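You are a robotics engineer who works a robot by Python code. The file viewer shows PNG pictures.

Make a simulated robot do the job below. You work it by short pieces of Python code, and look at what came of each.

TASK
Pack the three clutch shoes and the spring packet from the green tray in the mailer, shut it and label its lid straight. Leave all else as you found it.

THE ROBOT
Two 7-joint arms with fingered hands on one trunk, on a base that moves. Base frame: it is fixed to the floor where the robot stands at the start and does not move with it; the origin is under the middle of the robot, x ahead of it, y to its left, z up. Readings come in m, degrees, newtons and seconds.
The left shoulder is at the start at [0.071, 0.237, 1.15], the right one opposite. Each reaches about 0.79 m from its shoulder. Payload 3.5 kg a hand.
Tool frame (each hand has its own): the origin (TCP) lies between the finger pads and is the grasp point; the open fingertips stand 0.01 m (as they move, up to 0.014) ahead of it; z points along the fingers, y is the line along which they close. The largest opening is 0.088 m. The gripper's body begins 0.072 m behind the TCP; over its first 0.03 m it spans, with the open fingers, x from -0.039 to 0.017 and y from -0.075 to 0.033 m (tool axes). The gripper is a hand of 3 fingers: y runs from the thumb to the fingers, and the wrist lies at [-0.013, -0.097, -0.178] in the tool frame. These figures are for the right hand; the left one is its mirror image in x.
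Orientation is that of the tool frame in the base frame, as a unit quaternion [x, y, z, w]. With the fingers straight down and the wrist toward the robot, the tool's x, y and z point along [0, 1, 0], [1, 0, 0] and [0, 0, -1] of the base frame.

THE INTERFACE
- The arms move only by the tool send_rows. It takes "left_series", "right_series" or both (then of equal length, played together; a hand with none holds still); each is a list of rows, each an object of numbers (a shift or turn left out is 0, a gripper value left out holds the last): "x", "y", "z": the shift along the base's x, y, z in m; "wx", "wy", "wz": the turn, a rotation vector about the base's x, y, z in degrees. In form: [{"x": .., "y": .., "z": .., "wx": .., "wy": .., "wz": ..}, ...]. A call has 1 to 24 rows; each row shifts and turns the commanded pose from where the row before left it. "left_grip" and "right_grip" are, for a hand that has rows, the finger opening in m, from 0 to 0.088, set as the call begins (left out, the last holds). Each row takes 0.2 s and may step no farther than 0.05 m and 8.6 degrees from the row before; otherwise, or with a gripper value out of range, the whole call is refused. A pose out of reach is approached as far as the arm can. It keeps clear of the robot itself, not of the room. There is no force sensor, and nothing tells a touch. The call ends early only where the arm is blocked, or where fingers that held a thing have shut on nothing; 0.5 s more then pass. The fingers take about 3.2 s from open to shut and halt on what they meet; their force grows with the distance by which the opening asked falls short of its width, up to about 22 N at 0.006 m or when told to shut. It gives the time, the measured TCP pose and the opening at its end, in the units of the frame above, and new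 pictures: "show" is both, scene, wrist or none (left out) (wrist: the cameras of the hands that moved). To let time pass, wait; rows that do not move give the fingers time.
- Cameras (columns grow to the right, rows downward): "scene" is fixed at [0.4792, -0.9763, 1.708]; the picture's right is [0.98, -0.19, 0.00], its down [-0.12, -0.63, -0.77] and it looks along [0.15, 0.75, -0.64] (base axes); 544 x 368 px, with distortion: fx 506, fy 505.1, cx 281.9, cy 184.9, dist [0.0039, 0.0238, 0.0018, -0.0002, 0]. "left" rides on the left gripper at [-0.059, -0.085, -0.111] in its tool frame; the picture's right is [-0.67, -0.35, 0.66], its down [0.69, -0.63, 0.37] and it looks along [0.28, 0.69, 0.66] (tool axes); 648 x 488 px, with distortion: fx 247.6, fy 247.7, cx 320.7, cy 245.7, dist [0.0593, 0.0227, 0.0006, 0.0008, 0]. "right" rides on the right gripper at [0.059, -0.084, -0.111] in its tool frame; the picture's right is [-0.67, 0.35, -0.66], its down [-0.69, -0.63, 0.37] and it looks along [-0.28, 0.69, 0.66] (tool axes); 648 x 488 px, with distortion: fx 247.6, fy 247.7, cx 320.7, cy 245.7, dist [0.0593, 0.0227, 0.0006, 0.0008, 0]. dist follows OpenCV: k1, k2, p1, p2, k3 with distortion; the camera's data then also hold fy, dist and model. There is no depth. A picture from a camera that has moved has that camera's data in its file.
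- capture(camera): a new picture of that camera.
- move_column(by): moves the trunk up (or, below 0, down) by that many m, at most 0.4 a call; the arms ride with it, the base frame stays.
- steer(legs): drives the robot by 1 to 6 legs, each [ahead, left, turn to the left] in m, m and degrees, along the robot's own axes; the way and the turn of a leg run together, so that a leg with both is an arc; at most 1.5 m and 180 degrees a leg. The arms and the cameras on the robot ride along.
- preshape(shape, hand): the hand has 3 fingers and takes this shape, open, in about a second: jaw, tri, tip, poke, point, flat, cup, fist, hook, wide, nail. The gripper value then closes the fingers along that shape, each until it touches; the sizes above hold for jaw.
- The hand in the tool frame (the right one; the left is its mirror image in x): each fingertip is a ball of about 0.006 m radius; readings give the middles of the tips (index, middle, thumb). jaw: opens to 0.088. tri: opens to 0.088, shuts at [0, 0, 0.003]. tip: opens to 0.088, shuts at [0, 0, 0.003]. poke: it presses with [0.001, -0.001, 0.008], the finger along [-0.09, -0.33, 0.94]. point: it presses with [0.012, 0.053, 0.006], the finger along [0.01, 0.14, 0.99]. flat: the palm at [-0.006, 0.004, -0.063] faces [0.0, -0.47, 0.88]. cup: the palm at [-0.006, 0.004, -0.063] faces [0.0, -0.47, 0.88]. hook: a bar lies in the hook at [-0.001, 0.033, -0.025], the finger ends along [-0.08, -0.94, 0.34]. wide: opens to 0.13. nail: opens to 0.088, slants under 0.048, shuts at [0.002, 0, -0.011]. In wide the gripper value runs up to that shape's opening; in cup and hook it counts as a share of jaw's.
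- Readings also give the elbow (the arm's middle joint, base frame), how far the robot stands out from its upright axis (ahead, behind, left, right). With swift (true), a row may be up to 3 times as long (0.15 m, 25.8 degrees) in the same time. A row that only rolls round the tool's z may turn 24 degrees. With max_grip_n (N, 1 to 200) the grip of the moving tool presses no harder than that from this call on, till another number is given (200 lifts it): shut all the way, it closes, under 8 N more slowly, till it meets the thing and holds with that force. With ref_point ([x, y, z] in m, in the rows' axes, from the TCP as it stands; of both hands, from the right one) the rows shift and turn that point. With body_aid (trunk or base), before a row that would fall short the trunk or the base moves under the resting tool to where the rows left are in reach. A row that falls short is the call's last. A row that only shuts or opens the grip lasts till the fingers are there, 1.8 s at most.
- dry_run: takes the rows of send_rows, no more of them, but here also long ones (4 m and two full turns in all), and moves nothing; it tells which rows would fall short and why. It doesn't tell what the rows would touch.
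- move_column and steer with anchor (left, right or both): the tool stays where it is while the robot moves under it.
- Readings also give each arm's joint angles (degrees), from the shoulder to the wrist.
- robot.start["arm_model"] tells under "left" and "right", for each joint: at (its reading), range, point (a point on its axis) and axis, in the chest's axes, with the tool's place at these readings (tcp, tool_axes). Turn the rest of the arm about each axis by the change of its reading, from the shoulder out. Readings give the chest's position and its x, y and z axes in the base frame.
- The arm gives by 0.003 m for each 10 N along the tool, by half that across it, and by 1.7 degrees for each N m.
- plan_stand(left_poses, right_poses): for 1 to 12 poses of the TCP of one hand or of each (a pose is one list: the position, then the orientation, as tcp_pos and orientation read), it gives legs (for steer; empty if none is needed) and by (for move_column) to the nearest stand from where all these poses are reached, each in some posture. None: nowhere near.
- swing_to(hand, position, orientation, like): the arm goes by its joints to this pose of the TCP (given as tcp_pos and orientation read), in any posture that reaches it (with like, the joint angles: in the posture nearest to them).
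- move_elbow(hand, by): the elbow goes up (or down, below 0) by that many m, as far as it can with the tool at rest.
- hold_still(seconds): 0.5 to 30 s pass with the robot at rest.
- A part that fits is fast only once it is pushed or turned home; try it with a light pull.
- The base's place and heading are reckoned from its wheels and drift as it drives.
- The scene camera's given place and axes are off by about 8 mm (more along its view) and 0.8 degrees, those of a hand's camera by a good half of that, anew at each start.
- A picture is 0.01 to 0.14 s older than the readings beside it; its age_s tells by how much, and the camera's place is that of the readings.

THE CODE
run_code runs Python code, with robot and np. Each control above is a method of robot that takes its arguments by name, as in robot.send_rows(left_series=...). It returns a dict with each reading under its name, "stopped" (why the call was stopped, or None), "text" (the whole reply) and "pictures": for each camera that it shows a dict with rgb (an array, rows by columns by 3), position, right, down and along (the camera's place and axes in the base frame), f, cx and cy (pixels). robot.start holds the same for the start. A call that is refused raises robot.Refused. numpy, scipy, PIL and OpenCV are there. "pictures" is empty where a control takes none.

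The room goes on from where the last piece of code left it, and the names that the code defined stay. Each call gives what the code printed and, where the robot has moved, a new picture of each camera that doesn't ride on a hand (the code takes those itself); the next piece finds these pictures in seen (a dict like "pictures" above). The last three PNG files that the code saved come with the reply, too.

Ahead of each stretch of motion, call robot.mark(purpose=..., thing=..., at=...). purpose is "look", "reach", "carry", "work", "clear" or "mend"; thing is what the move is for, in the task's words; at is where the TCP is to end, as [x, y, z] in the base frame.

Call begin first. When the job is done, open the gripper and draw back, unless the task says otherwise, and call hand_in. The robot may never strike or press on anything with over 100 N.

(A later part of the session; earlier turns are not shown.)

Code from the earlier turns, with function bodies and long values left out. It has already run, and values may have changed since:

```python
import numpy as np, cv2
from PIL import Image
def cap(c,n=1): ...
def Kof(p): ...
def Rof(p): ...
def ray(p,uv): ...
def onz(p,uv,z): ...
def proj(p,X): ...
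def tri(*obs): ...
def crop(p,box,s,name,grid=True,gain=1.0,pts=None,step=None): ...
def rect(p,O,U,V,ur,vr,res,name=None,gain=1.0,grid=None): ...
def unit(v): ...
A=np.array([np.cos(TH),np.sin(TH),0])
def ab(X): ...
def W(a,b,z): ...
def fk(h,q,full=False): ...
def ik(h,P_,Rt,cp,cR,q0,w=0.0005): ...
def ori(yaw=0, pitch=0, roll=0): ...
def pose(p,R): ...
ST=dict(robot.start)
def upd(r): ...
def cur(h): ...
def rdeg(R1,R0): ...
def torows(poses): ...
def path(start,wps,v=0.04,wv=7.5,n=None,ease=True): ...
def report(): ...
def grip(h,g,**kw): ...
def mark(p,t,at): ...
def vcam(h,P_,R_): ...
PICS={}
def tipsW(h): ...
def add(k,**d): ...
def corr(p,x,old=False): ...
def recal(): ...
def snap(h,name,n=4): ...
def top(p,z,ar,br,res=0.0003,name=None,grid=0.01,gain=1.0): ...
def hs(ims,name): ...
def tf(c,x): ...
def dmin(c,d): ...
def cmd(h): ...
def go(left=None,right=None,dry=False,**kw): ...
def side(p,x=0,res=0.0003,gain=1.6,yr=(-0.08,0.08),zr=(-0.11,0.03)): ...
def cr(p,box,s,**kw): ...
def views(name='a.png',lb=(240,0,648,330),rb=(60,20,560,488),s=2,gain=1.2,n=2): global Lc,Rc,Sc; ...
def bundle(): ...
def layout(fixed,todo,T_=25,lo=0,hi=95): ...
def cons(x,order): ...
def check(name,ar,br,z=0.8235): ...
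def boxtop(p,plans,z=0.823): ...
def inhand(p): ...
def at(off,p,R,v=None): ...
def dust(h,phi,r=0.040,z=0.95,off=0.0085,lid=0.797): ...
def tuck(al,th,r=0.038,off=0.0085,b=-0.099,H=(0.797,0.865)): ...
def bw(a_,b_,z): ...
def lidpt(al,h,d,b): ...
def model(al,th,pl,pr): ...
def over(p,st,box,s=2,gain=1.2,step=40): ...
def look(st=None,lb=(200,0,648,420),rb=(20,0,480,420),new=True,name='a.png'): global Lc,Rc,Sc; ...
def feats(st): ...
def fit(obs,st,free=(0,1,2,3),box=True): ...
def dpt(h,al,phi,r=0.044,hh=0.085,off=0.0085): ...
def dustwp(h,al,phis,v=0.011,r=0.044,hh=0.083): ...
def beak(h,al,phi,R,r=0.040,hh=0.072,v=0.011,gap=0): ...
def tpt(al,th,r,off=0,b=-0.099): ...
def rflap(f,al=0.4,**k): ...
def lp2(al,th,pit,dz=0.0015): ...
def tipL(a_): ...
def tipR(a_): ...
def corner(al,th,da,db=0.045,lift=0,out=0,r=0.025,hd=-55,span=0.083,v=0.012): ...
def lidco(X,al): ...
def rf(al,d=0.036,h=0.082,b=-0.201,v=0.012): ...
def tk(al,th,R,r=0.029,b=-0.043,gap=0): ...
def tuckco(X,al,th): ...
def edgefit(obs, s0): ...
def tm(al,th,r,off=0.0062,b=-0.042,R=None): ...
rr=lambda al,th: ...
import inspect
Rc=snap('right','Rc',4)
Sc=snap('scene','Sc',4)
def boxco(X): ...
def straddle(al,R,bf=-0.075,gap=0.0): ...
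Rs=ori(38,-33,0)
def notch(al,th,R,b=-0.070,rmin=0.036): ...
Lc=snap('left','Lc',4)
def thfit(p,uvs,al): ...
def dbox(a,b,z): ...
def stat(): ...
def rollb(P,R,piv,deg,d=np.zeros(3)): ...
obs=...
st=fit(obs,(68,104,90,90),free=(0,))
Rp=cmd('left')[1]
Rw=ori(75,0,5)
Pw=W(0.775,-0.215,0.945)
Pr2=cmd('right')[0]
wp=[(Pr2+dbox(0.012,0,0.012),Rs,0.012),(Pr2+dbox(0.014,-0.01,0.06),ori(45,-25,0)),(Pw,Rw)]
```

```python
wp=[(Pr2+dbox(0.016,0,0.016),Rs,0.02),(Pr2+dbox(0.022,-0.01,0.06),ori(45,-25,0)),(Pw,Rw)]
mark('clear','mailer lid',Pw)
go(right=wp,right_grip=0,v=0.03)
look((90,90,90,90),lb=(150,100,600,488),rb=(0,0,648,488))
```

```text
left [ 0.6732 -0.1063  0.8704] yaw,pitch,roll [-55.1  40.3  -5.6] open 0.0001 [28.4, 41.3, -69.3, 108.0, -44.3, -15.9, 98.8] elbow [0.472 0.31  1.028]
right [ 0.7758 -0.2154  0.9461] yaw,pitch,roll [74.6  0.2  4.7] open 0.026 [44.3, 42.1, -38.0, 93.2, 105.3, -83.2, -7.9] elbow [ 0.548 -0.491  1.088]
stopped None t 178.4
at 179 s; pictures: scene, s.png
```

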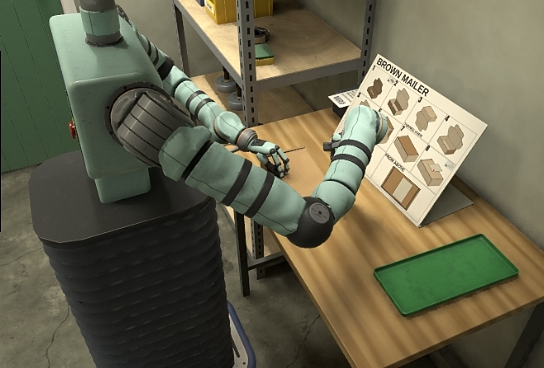

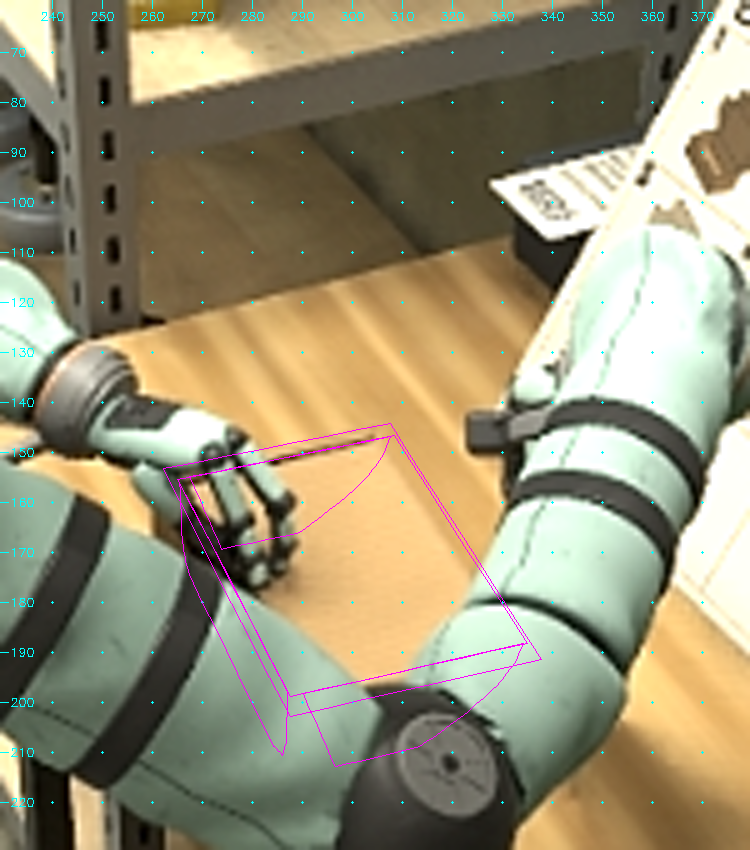

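```python
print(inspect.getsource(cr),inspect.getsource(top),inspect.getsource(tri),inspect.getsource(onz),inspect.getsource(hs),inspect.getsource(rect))
R30=snap('right','R30',4);S30=snap('scene','S30',8)
Image.fromarray(R30['rgb'].astype(np.uint8)).resize((1620,1220),Image.LANCZOS).save('r.png')
cp_=np.array(ST['chest position']);cR_=np.array(ST['chest axes']).T;ql=np.array(ST['left_joint angles'])
print(ab(cp_))
for yaw in (10,0,-10,-20):
  for pit in (50,62):
    for P,dy in ((W(0.982,0.15,0.874),0),(W(0.672,-0.125,0.885),-6)):
        R=ori(yaw+dy,pit,0);q,e,el=ik('left',P,R,cp_,cR_,ql);print(yaw,pit,np.round(q),round(e,4),np.round(ab(el),2),np.round(ab(P+R@[0.013,-0.097,-0.178]),3))
```

```text
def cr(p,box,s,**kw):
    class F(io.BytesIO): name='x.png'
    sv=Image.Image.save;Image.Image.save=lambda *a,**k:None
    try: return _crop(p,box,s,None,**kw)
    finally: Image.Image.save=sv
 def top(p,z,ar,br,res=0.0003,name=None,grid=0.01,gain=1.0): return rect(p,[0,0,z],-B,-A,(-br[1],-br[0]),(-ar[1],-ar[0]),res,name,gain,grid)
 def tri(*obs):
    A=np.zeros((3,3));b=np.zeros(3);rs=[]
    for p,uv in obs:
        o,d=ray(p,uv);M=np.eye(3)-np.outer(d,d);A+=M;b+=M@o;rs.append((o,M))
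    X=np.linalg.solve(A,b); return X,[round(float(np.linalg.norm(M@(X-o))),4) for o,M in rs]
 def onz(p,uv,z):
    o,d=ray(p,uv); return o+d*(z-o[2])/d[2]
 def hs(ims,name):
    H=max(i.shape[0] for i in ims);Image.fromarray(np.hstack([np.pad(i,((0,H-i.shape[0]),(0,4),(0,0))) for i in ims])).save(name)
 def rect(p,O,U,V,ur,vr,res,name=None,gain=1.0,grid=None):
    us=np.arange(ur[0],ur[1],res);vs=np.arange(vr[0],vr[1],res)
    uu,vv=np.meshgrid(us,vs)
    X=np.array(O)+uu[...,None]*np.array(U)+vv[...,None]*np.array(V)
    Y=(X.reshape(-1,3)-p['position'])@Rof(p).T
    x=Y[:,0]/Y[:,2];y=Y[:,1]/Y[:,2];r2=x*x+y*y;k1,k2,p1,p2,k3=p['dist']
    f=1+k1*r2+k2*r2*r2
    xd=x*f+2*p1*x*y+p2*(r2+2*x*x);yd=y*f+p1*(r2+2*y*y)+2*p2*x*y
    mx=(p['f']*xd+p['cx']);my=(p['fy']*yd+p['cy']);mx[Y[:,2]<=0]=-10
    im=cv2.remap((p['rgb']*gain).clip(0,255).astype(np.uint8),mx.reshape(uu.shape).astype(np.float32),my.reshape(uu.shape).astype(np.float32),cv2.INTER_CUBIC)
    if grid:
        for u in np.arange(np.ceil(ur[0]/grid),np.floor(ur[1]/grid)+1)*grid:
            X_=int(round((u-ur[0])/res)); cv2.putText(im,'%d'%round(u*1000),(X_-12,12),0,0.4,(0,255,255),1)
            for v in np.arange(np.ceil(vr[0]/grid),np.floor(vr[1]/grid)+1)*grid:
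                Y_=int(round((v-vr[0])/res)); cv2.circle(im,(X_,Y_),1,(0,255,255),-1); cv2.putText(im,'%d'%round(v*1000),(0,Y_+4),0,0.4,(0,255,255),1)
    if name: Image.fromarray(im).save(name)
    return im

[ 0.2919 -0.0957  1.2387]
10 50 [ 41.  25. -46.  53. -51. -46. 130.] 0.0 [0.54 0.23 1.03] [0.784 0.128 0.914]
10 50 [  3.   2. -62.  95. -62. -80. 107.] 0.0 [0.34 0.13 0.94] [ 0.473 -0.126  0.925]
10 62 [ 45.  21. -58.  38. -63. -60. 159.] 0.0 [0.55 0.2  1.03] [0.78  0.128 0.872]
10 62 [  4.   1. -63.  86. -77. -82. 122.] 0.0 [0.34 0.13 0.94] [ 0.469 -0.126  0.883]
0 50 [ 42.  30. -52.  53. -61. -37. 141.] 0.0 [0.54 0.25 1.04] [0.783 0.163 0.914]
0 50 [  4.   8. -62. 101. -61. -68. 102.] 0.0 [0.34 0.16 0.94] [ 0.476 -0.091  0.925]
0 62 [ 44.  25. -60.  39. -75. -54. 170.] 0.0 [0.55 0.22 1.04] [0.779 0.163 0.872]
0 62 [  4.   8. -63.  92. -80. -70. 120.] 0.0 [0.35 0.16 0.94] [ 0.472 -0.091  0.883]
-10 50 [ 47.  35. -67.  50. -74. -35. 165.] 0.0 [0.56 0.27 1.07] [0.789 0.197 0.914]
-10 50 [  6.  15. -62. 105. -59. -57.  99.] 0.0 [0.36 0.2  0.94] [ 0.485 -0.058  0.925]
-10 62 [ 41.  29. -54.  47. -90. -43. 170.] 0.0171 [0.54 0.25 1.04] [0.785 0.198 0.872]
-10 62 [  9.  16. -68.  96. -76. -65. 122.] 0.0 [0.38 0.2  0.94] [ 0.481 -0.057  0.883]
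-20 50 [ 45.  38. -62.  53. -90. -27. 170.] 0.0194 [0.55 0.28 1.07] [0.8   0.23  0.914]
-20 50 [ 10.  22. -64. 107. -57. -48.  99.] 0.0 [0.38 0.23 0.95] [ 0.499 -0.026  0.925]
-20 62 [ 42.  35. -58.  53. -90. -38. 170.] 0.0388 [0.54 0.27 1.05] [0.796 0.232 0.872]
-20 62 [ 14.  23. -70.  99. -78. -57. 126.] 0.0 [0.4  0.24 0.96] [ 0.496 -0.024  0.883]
at 179 s; pictures: r.png
```

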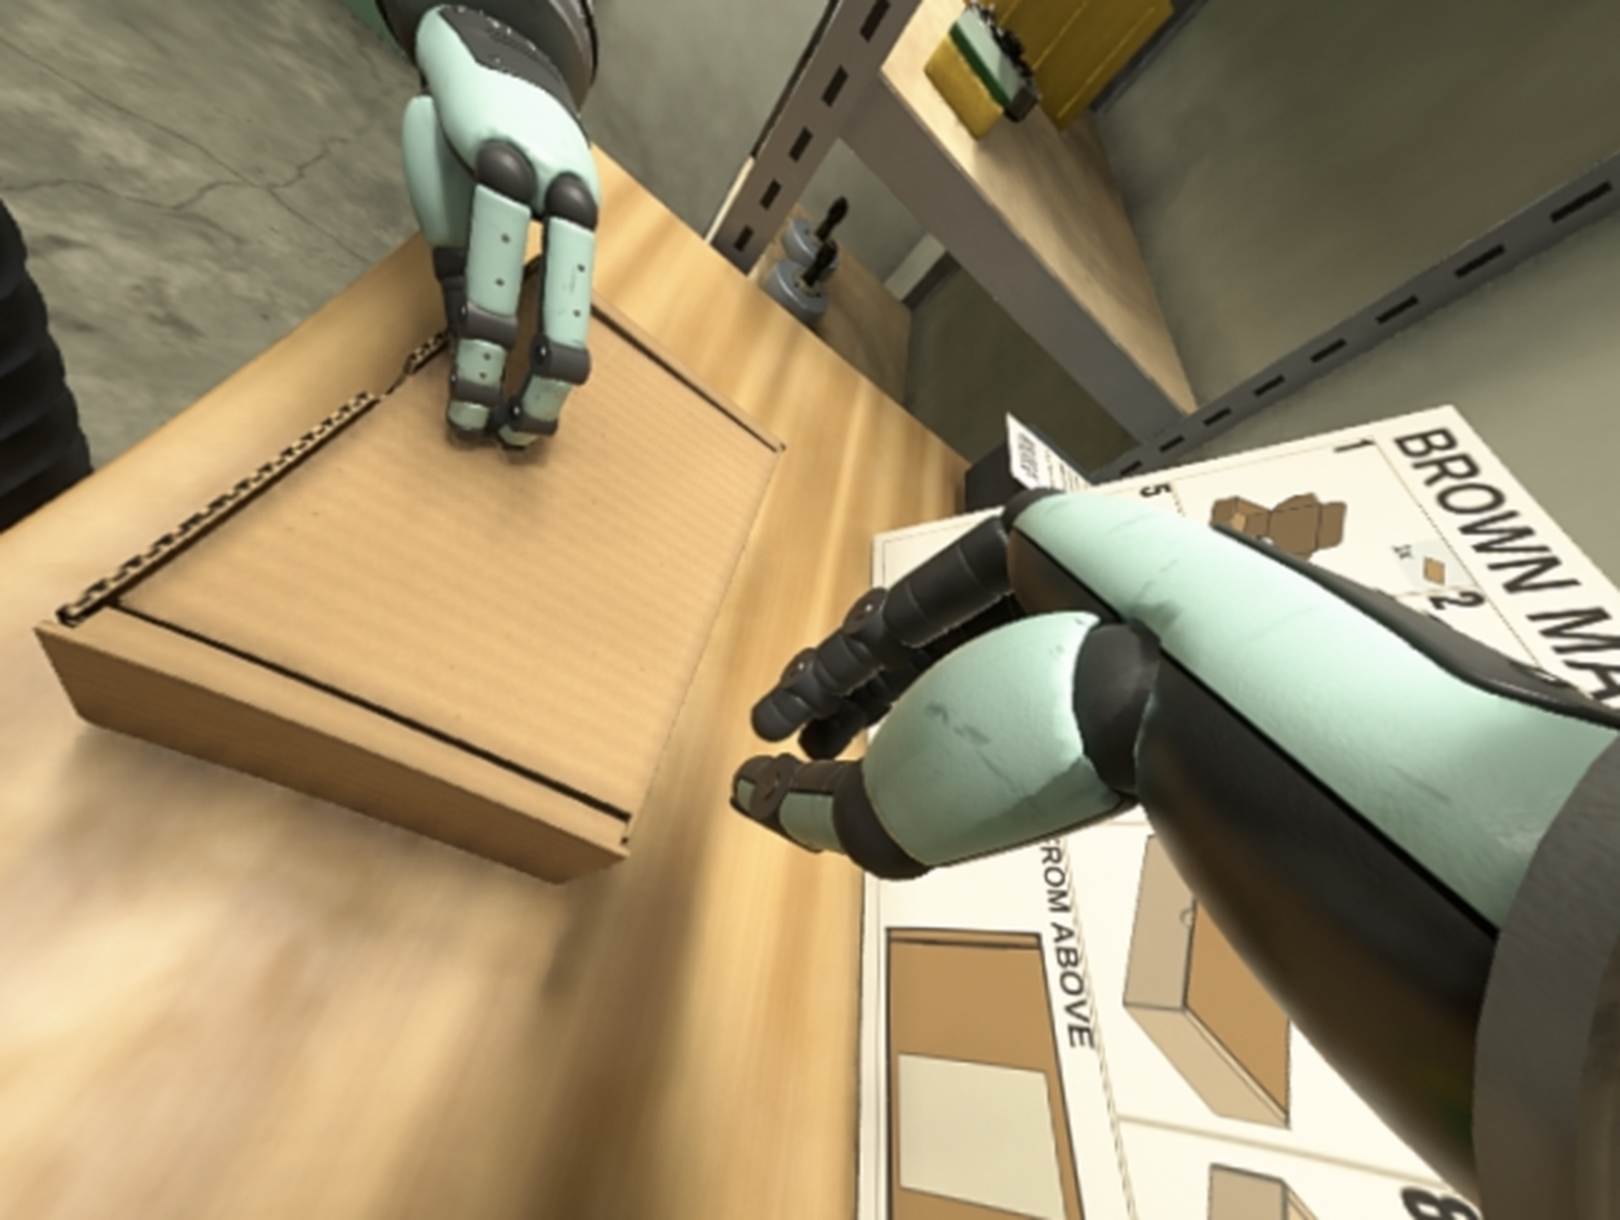

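```python
print(list(PICS))
ims=[]
for k in ('R16','L14','L19','R30','S30'):
    p=PICS[k];u=proj(p,W(1.0,0.15,0.86))[0];print(k,u,ab(p['position']))
    w=45 if k[0]!='S' else 30
    x0,y0=int(u[0]-w),int(u[1]-w);ims.append(cr(p,(x0,y0,x0+2*w,y0+2*w),int(360/w),step=10))
hs(ims[:3],'a.png');hs(ims[3:],'b.png')
```

```text
['L1', 'L2', 'R2', 'S1', 'S0', 'L0', 'R0', 'R3', 'R4', 'Lc', 'Rc', 'Sc', 'R5', 'R6', 'S5', 'L5', 'R7', 'R8', 'R9', 'L9', 'R10', 'R11', 'R12', 'R13', 'L13', 'L14', 'R14', 'L15', 'R15', 'S15', 'R16', 'L17', 'L18', 'L19', 'R30', 'S30']
R16 [257.3925 129.5467] [ 0.6833 -0.1024  1.1192]
L14 [289.7947 287.4897] [0.5991 0.1291 1.1876]
L19 [254.8351 410.1842] [0.578  0.0819 0.9951]
R30 [406.663  188.9356] [ 0.7056 -0.2791  1.0563]
S30 [340.2891 103.9547] [ 0.2492 -1.0599  1.7124]
at 179 s; pictures: b.png
```

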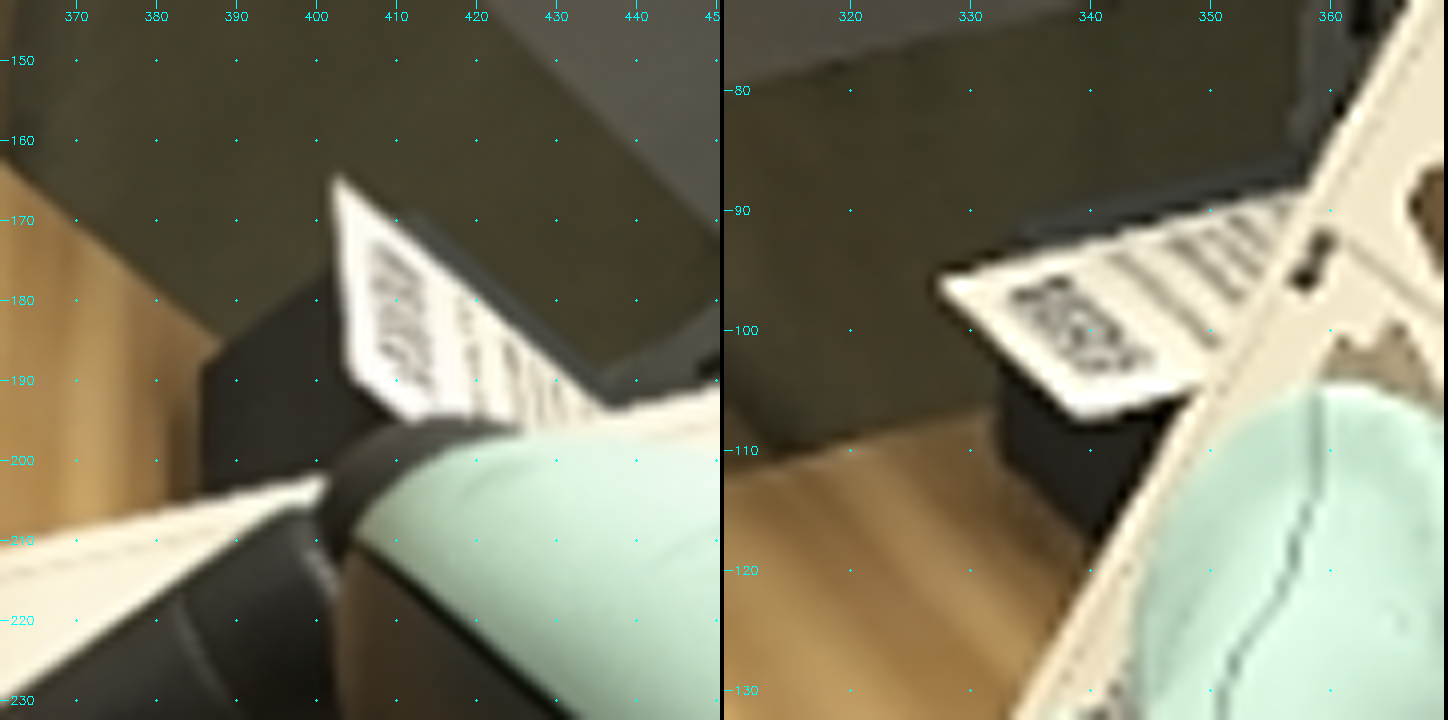

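```python
hs(ims[:3],'c.png')
for uvR,uvS in (((402.3,164),(327,95.8)),((404.5,189.7),(339,107.8)),((385.5,189),(332.5,110.5)),((412,169),(334,90.5))):
    X,e=tri((R30,uvR),(S30,uvS));print(ab(X),e,ab(onz(R30,uvR,0.874)),ab(onz(S30,uvS,0.874)),ab(onz(R30,uvR,0.8005)),ab(onz(S30,uvS,0.8005)))
hs([top(PICS[k],0.874,(0.94,1.13),(0.07,0.23),0.0004) for k in ('R16','L14','R30','S30')],'d.png')
```

```text
[0.9726 0.1927 0.8738] [0.0009, 0.0009] [0.9715 0.1926 0.874 ] [0.9733 0.1921 0.874 ] [1.0787 0.3828 0.8005] [1.0368 0.3019 0.8005]
[0.9729 0.1122 0.8735] [0.0001, 0.0001] [0.9721 0.1113 0.874 ] [0.9725 0.1114 0.874 ] [1.0796 0.2687 0.8005] [1.0359 0.2141 0.8005]
[1.0079 0.2104 0.7992] [0.0008, 0.0008] [0.9195 0.0684 0.874 ] [0.9464 0.1059 0.874 ] [1.0058 0.2085 0.8005] [1.0075 0.2081 0.8005]
[1.015  0.2226 0.868 ] [0.0012, 0.0012] [1.0043 0.2073 0.874 ] [1.0105 0.2128 0.874 ] [1.1247 0.4034 0.8005] [1.0772 0.3243 0.8005]
at 179 s; pictures: d.png
```

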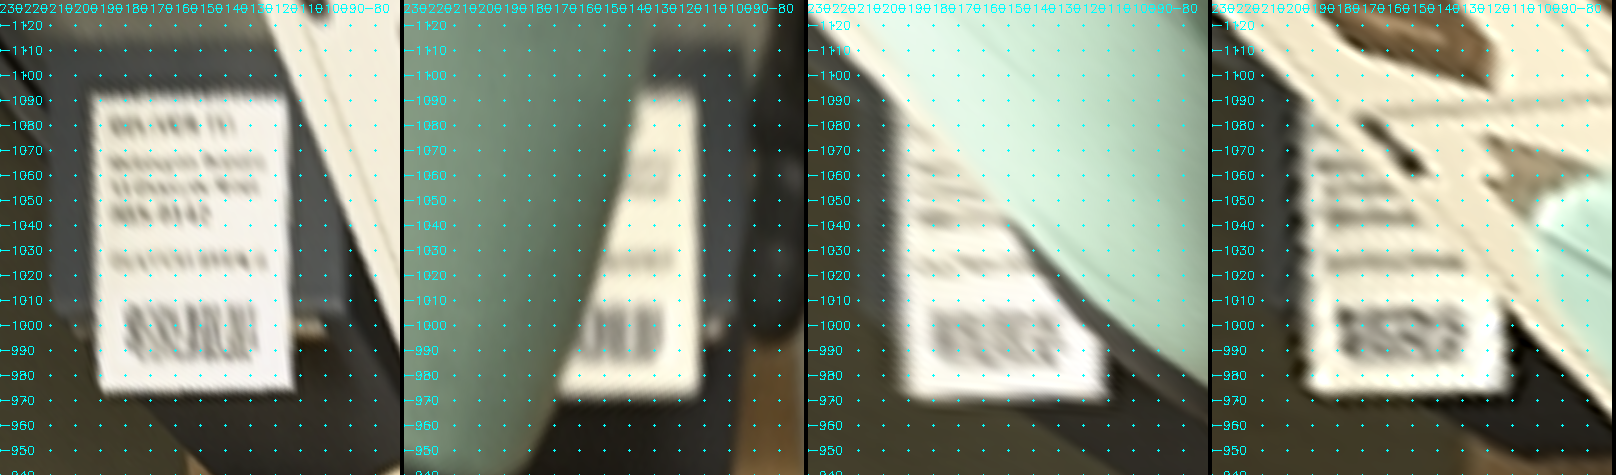

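```python
R30b=R30
obs=[(R30,'FR',(14,251.5)),(R30,'BR',(251.5,343.5)),(R30,'BL',(313.8,177.5)),(R30,'FRb',(32,287)),(R30,'BRb',(223,353.5))]
st=fit(obs,(90,90,90,90),free=())
Rg=ori(4,60,0);Pg=W(0.985,0.152,0.8757);Ppre=W(0.935,0.149,0.882)
wpl=[(bw(0.683,-0.095,0.905),Rp,0.02),(W(0.76,0.03,0.94),ori(-25,50,0)),(W(0.87,0.135,0.905),ori(0,58,0)),(Ppre,Rg)]
PP=go(left=wpl,dry=True)
for P,R in PP['left']: print(np.round(ab(P),3),np.round(ab(P+R@[0.013,-0.097,-0.178]),3),np.round(ab(P+R@[-0.059,-0.085,-0.111]),3))
go(left=wpl+[(Pg,Rg)],dry=True)
go(left=wpl+[(Pg,Rg),(W(0.85,0.14,0.96),Rg),(W(0.70,0.0,0.97),Rg),(bw(0.70,-0.119,0.95),ori(-2,60,0)),(bw(0.68,-0.119,0.885),ori(-2,60,0)),(bw(0.645,-0.119,0.885),ori(-2,60,0))],dry=True);
```

```text
box shift [-0.0164 -0.0156] turn -4.2 lid,tuck,L,R [90. 90. 90. 90.] res [0.5 1.3 0.7 1.7 0.4]
13 rows; every row is in reach
left fingertips at the last pose, as now bent (base frame): [[0.882, 0.352, 0.883], [0.879, 0.366, 0.883], [0.877, 0.357, 0.881]]
[ 0.675 -0.107  0.871] [0.584 0.06  0.942] [ 0.552 -0.027  0.906]
[ 0.671 -0.107  0.882] [0.579 0.06  0.954] [ 0.547 -0.027  0.917]
[ 0.667 -0.107  0.901] [0.576 0.06  0.973] [ 0.543 -0.027  0.937]
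[ 0.671 -0.1    0.913] [0.564 0.058 0.981] [ 0.54  -0.031  0.944]
[ 0.688 -0.073  0.924] [0.56  0.072 0.985] [ 0.548 -0.02   0.949]
[ 0.713 -0.035  0.933] [0.566 0.094 0.987] [0.567 0.002 0.951]
[0.741 0.005 0.939] [0.577 0.116 0.985] [0.591 0.024 0.95 ]
[0.766 0.038 0.94 ] [0.589 0.128 0.978] [0.615 0.039 0.945]
[0.792 0.069 0.935] [0.604 0.14  0.966] [0.641 0.053 0.934]
[0.819 0.099 0.925] [0.623 0.149 0.949] [0.671 0.067 0.919]
[0.848 0.124 0.913] [0.648 0.152 0.93 ] [0.704 0.076 0.903]
[0.88  0.138 0.902] [0.677 0.149 0.913] [0.741 0.078 0.888]
[0.916 0.147 0.889] [0.713 0.15  0.896] [0.78  0.081 0.872]
[0.935 0.149 0.882] [0.732 0.148 0.887] [0.801 0.08  0.864]
15 rows; every row is in reach
left fingertips at the last pose, as now bent (base frame): [[0.93, 0.366, 0.876], [0.927, 0.381, 0.877], [0.925, 0.372, 0.875]]
31 rows; every row is in reach
left fingertips at the last pose, as now bent (base frame): [[0.644, 0.012, 0.886], [0.642, 0.027, 0.886], [0.639, 0.018, 0.884]]
at 179 s; pictures: scene
```

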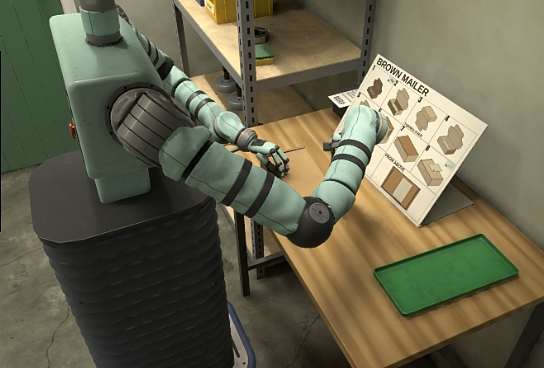

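```python
wpl[0]=(cmd('left')[0]+[0,0,0.035],Rp,0.025)
mark('reach','label',Pg)
go(left=wpl,left_grip=0.03)
L31=snap('left','L31',4);R31=snap('right','R31',4);S31=snap('scene','S31',6)
hs([cr(L31,(160,120,520,420),3,step=20),cr(R31,(0,60,460,380),2,step=20)],'e.png')
print(ST['left_fingertips'])
```

```text
left [0.9347 0.1487 0.8819] yaw,pitch,roll [ 4.  59.6 -0. ] open 0.0265 [30.4, 30.0, -45.8, 65.9, -68.2, -50.7, 142.6] elbow [0.495 0.263 1.008]
right [ 0.7759 -0.2156  0.9459] yaw,pitch,roll [74.6  0.1  4.7] open 0.0001 [44.4, 42.3, -38.0, 93.5, 105.2, -83.3, -7.5] elbow [ 0.548 -0.493  1.088]
stopped None t 182.8
[[-0.0052, 0.0211, 0.0047], [0.0086, 0.0193, 0.0041], [-0.0001, -0.0209, 0.0032]]
at 183 s; pictures: scene
```

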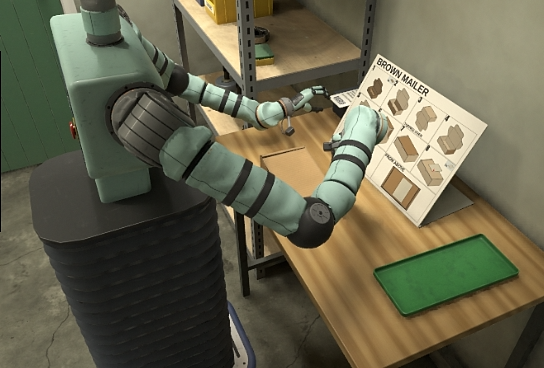

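View /workdir/runs/start0/e.png

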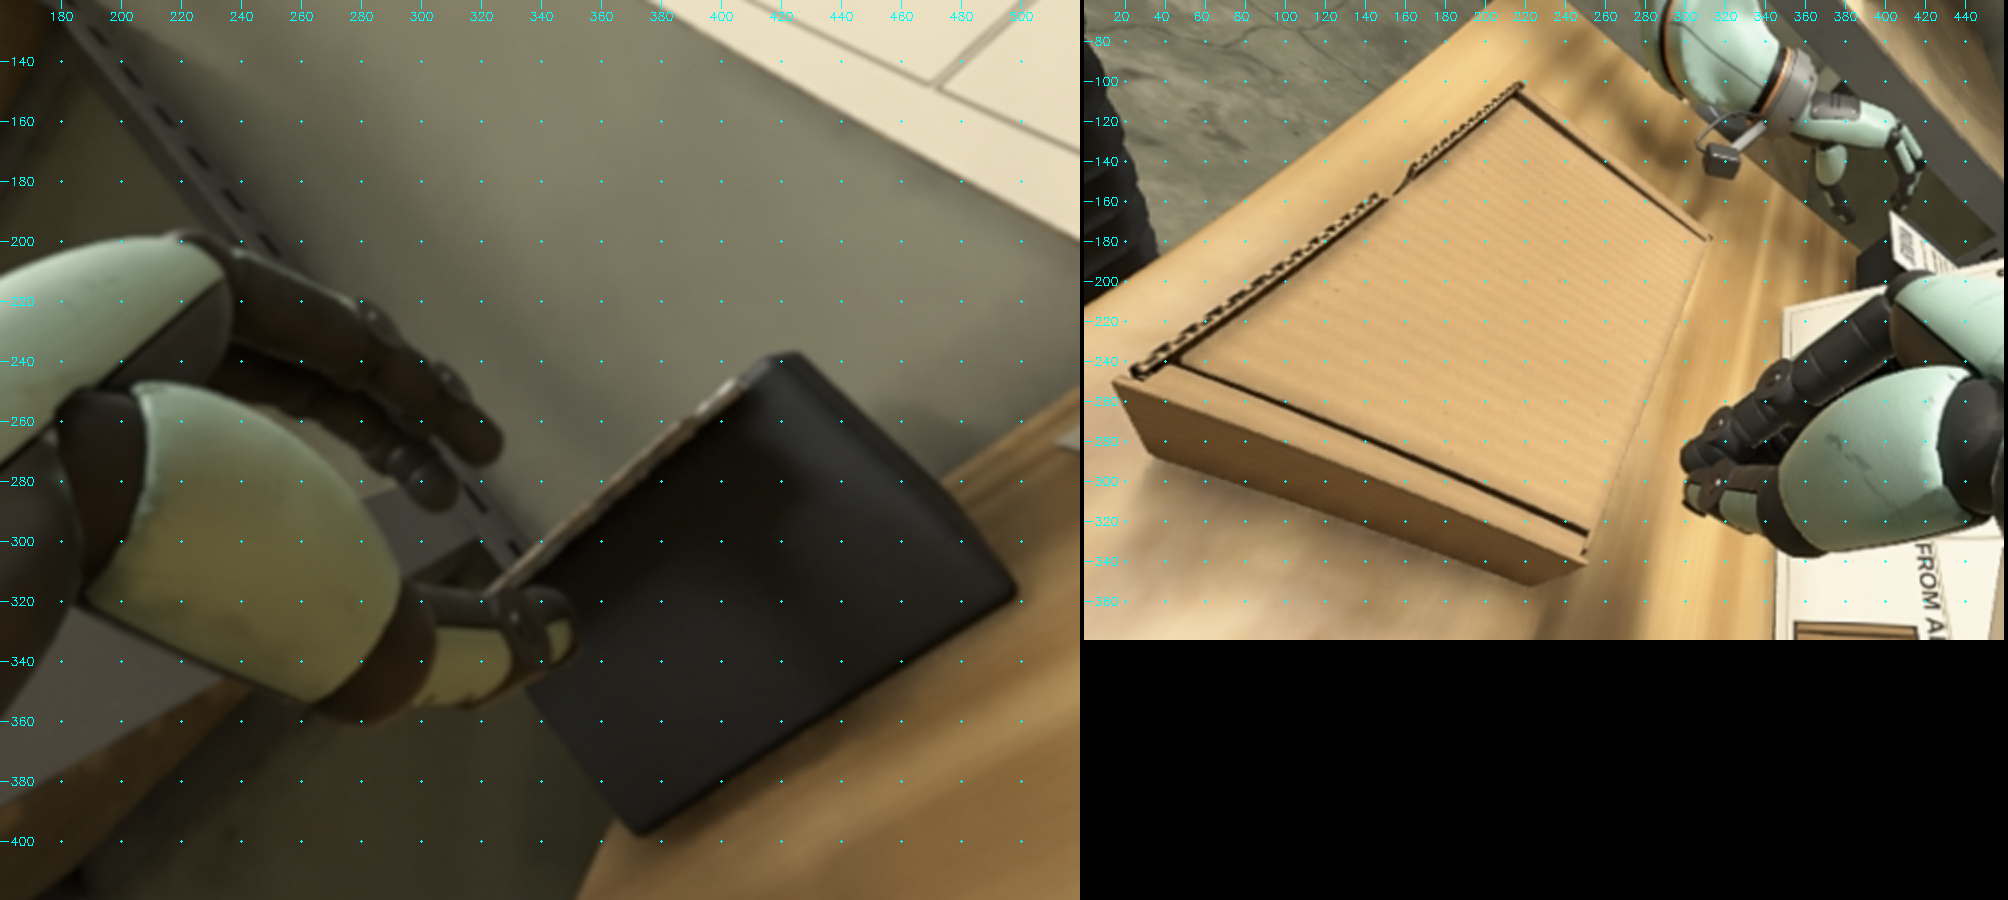

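```python
def ona(p,uv,a0):
    o,d=ray(p,uv);return ab(o+d*(a0-o@A)/(d@A))
print(proj(L31,np.array([W(0.9727,b,0.8737) for b in (0.112,0.152,0.192)])))
print(ona(L31,(404.5,246),0.9727),ona(L31,(323,315),0.9727),ona(L31,(364,279),0.9727),ab(L31['position']))
print(ab(onz(L31,(498,318),0.8005)),ab(onz(L31,(372,398),0.8005)),ona(L31,(425,237),1.004))
q=dict(L31);q['rgb']=(np.clip(L31['rgb']/255.,0,1)**0.6*255)
Image.fromarray(cr(q,(300,220,440,330),9,step=10)).save('f.png')
```

```text
[[391.2016 258.2102]
 [350.1306 294.7303]
 [315.1592 326.2146]]
[0.9727 0.1003 0.8739] [0.9727 0.1802 0.876 ] [0.9727 0.136  0.8754] [0.8035 0.0777 0.8662]
[1.0091 0.0957 0.8005] [1.0098 0.2145 0.8005] [1.004  0.0894 0.8705]
at 183 s; pictures: f.png
```

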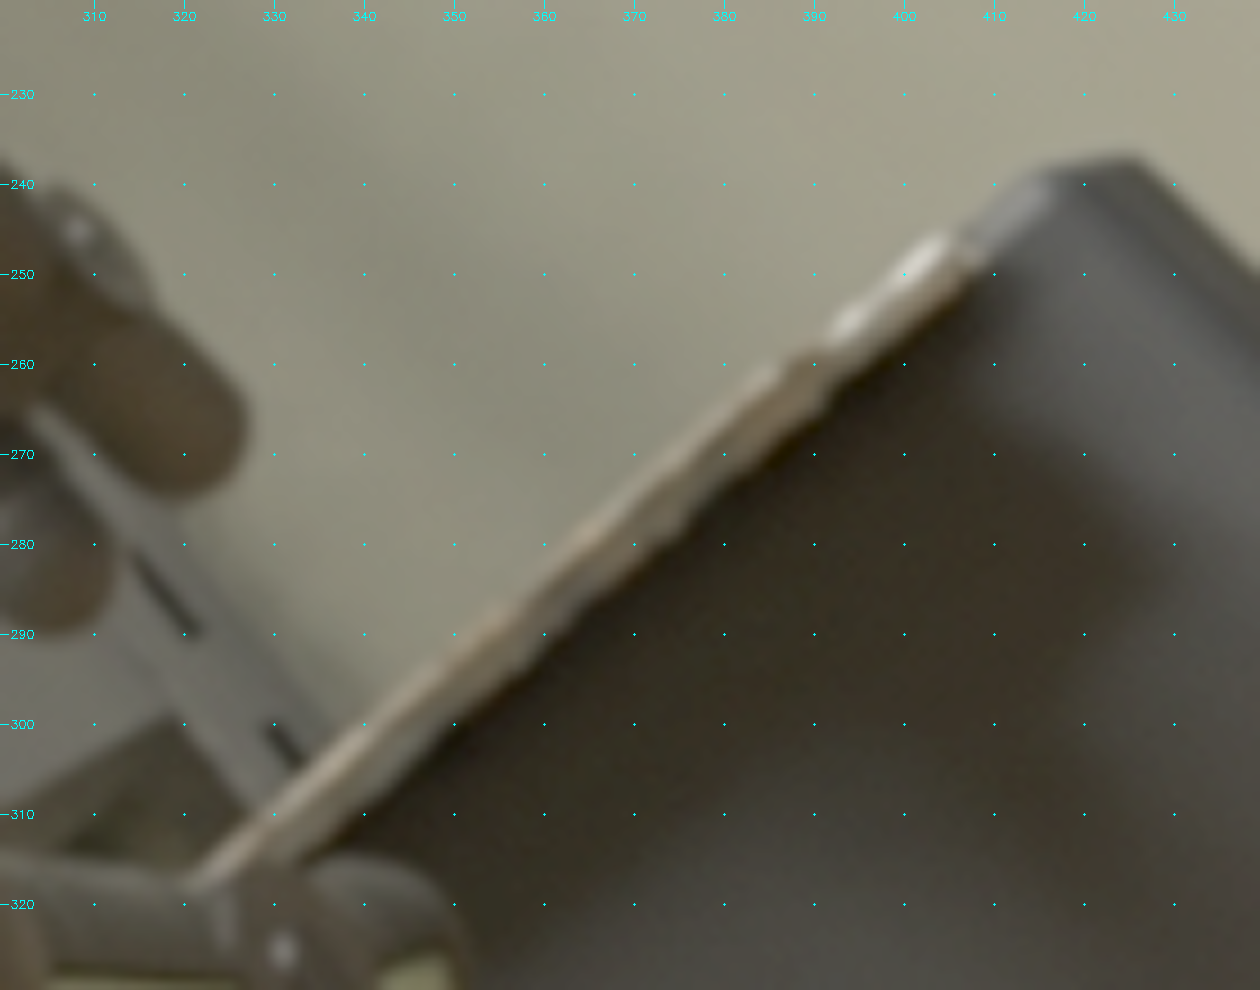

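```python
Pg=W(0.985,0.152,0.8765)
go(left=[(Pg,Rg)],v=0.018,quiet=True)
grip('left',0,max_grip_n=10)
L32=snap('left','L32',3);R32=snap('right','R32',3);S32=snap('scene','S32',6)
q=dict(L32);q['rgb']=(np.clip(L32['rgb']/255.,0,1)**0.6*255)
hs([cr(q,(220,180,460,400),4,step=20),cr(R32,(360,130,450,220),6,step=10),cr(S32,(305,70,365,130),7,step=10)],'g.png');report()
```

```text
opening 0.002 [[-0.0041, 0.0043, 0.0038], [0.0096, 0.006, 0.0026], [0.0, -0.0052, 0.0009]] None
left [0.9842 0.1518 0.8784] yaw,pitch,roll [ 4.  59.9 -0.1] open 0.002 [40.9, 24.1, -49.1, 44.7, -75.9, -48.8, 156.8] elbow [0.543 0.222 1.025]
right [ 0.7756 -0.2158  0.946 ] yaw,pitch,roll [74.7  0.   4.8] open 0.0001 [44.4, 42.3, -38.0, 93.5, 105.2, -83.3, -7.5] elbow [ 0.548 -0.493  1.088]
stopped None t 186.5
at 187 s; pictures: scene, g.png
```

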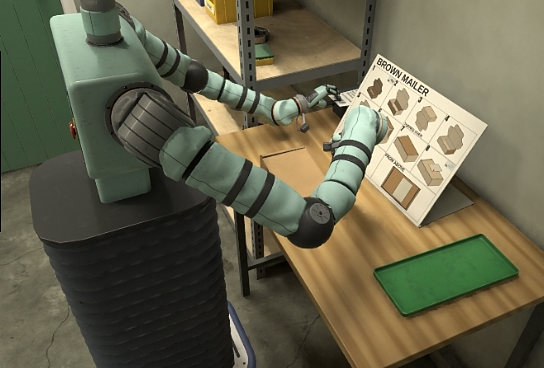

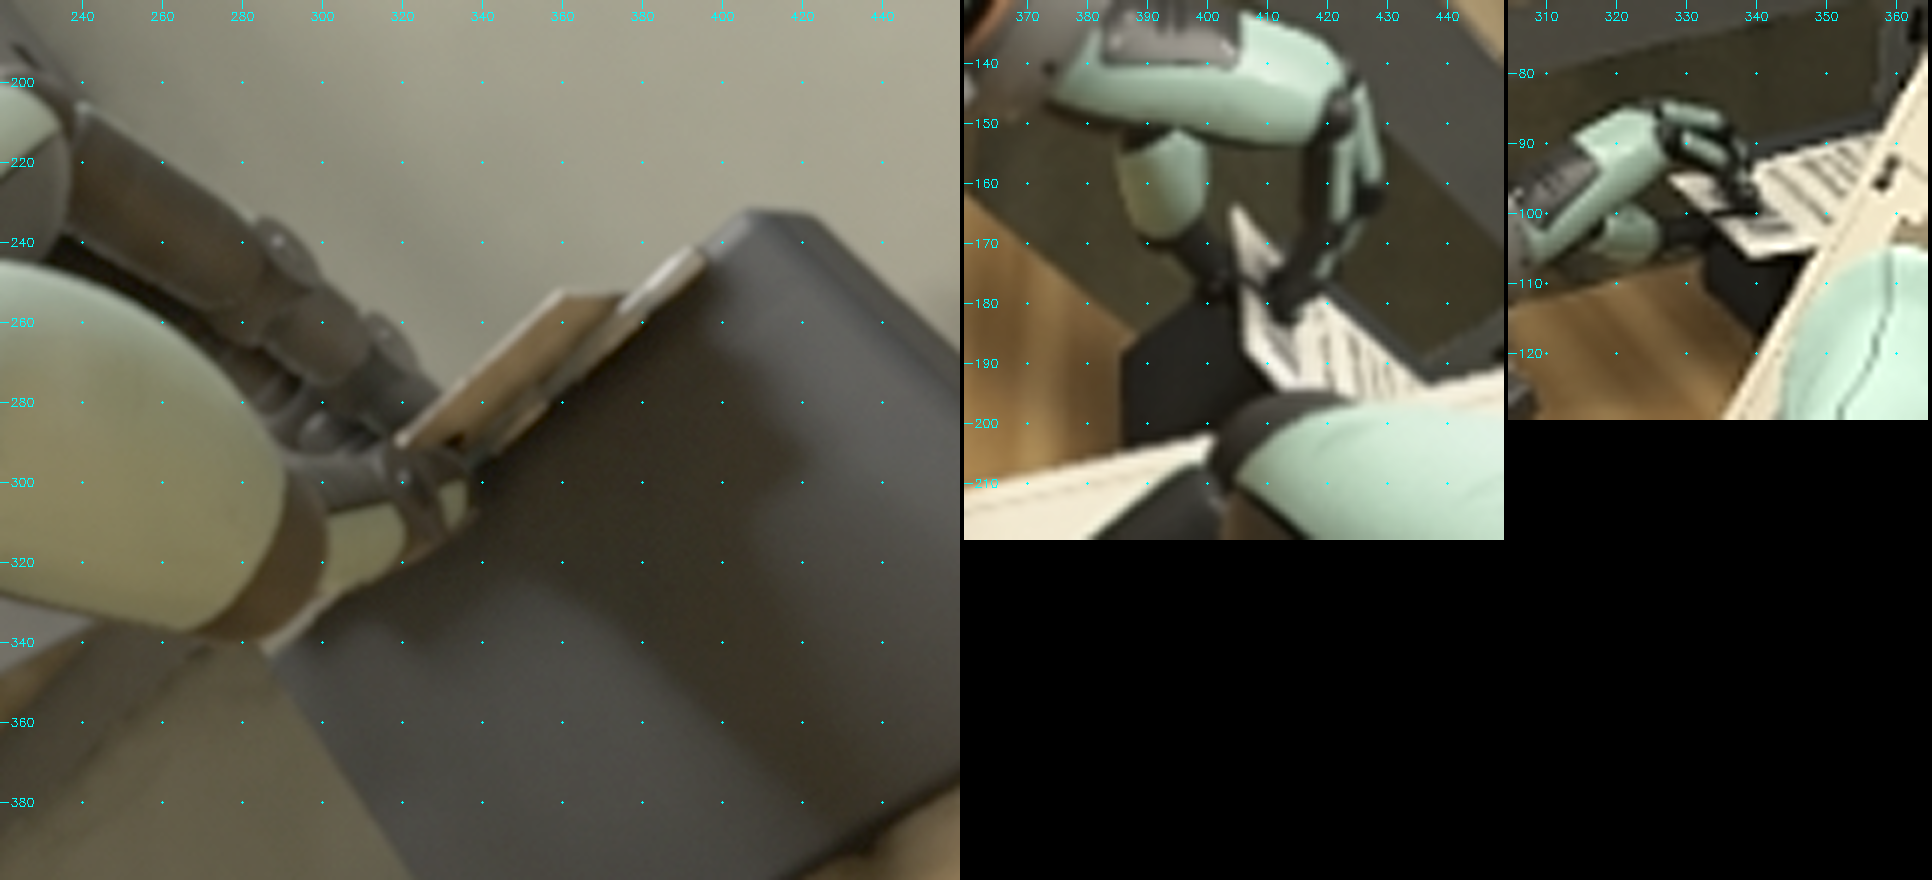

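```python
Pp=Pg+W(0.010,0,0.034)
go(left=[(Pg+W(0.02,0,0.066),Rg)],dry=True)
mark('work','label',Pp)
go(left=[(Pp,Rg)],v=0.007)
def lk(n,lb=(220,160,500,420),rb=(350,110,470,230),sb=(300,55,375,130),ls=3,rs=5,ss=6):
    global Lc,Rc,Sc
    Lc=snap('left','L%d'%n,3);Rc=snap('right','R%d'%n,3);Sc=snap('scene','S%d'%n,6)
    q=dict(Lc);q['rgb']=(np.clip(Lc['rgb']/255.,0,1)**0.7*255)
    hs([cr(q,lb,ls,step=20),cr(Rc,rb,rs,step=20),cr(Sc,sb,ss,step=10)],'k%d.png'%n)
    print(ST['left_fingertips'],'give',cur('left')[0]-cmd('left')[0])
lk(33)
```

```text
3 rows; every row is in reach
left fingertips at the last pose, as now bent (base frame): [[0.951, 0.372, 0.945], [0.948, 0.385, 0.946], [0.943, 0.374, 0.937]]
left [0.9952 0.1528 0.9112] yaw,pitch,roll [ 4.2 59.8 -0. ] open 0.0029 [40.7, 27.1, -46.0, 52.5, -70.5, -44.9, 146.5] elbow [0.54  0.235 1.035]
right [ 0.7756 -0.2156  0.9461] yaw,pitch,roll [74.7  0.   4.8] open 0.0001 [44.4, 42.3, -38.0, 93.6, 105.2, -83.3, -7.5] elbow [ 0.548 -0.493  1.088]
stopped None t 188.2
[[-0.0054, 0.0042, 0.0032], [0.0096, 0.0047, 0.0015], [0.0004, -0.0038, 0.0019]] give [0.0004 0.0009 0.001 ]
at 188 s; pictures: scene, k33.png
```

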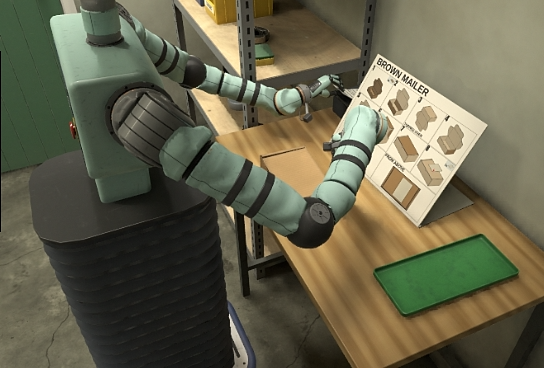

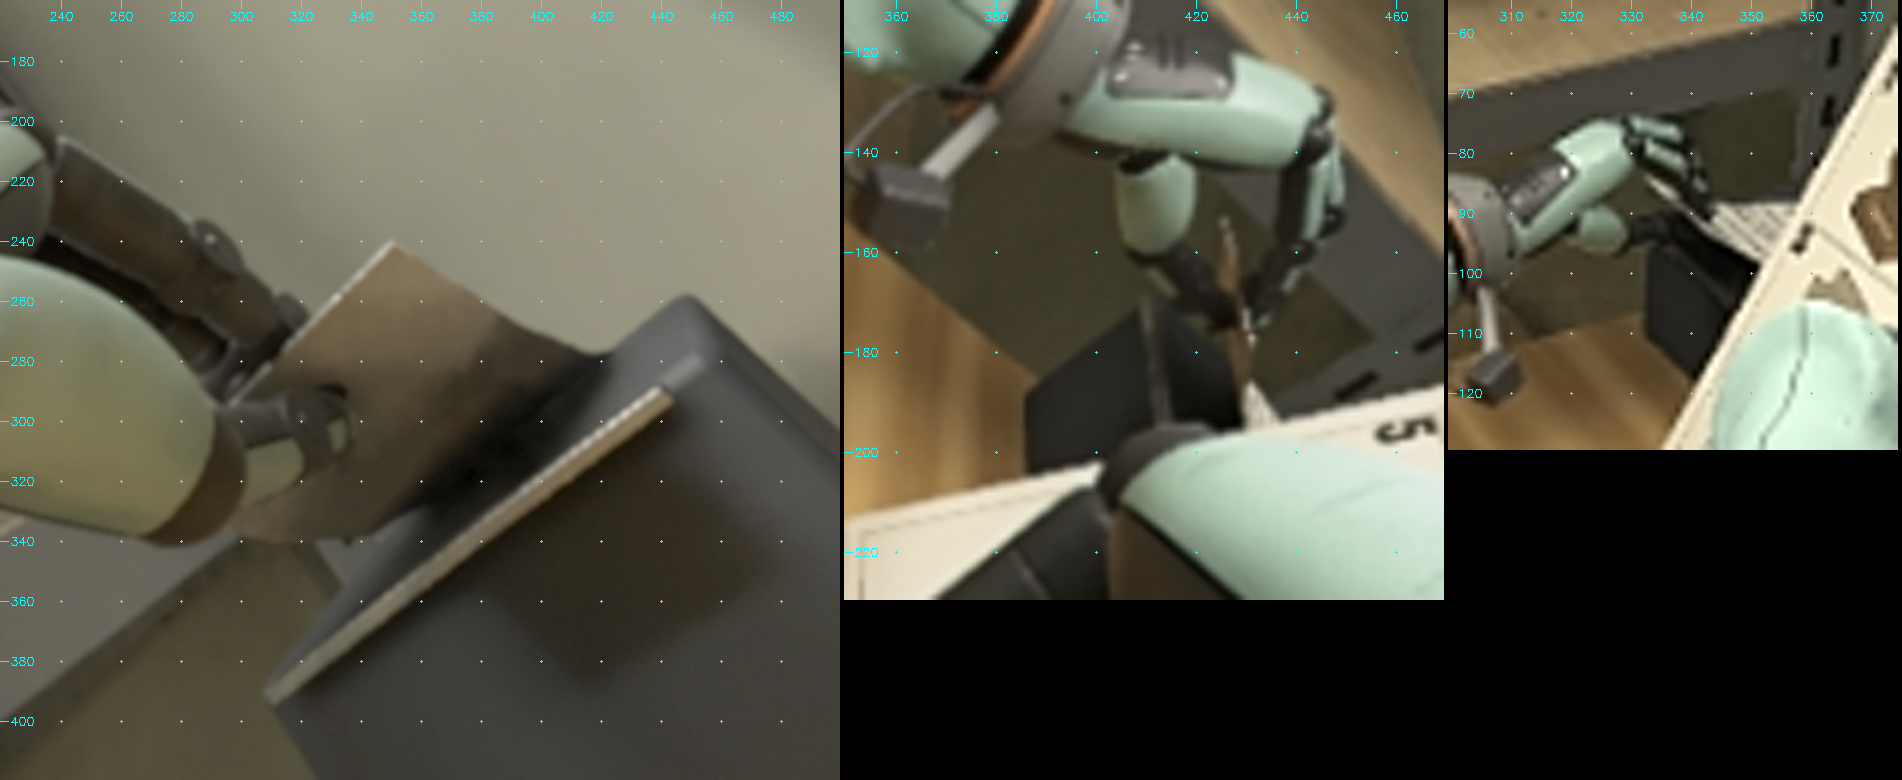

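```python
wp=[(W(1.003,0.152,0.945),Rg,0.01),(W(1.0,0.152,0.975),Rg,0.012),(W(0.98,0.152,0.992),Rg,0.015)]
mark('work','label',wp[-1][0])
go(left=wp)
lk(34,rb=(380,70,520,220),sb=(295,30,375,130),rs=4)
```

```text
left [0.9783 0.1522 0.99  ] yaw,pitch,roll [ 4.2 60.1 -0.2] open 0.0007 [36.8, 35.2, -39.9, 76.6, -48.5, -44.4, 119.3] elbow [0.522 0.28  1.042]
right [ 0.7757 -0.2154  0.946 ] yaw,pitch,roll [74.7  0.   4.8] open 0.0001 [44.4, 42.3, -38.0, 93.5, 105.2, -83.3, -7.5] elbow [ 0.548 -0.493  1.088]
stopped None t 190.5
[[-0.0054, 0.0042, 0.0032], [0.0096, 0.0047, 0.0015], [-0.0003, -0.0042, 0.0013]] give [-0.0021 -0.0005 -0.0018]
at 190 s; pictures: scene, k34.png
```

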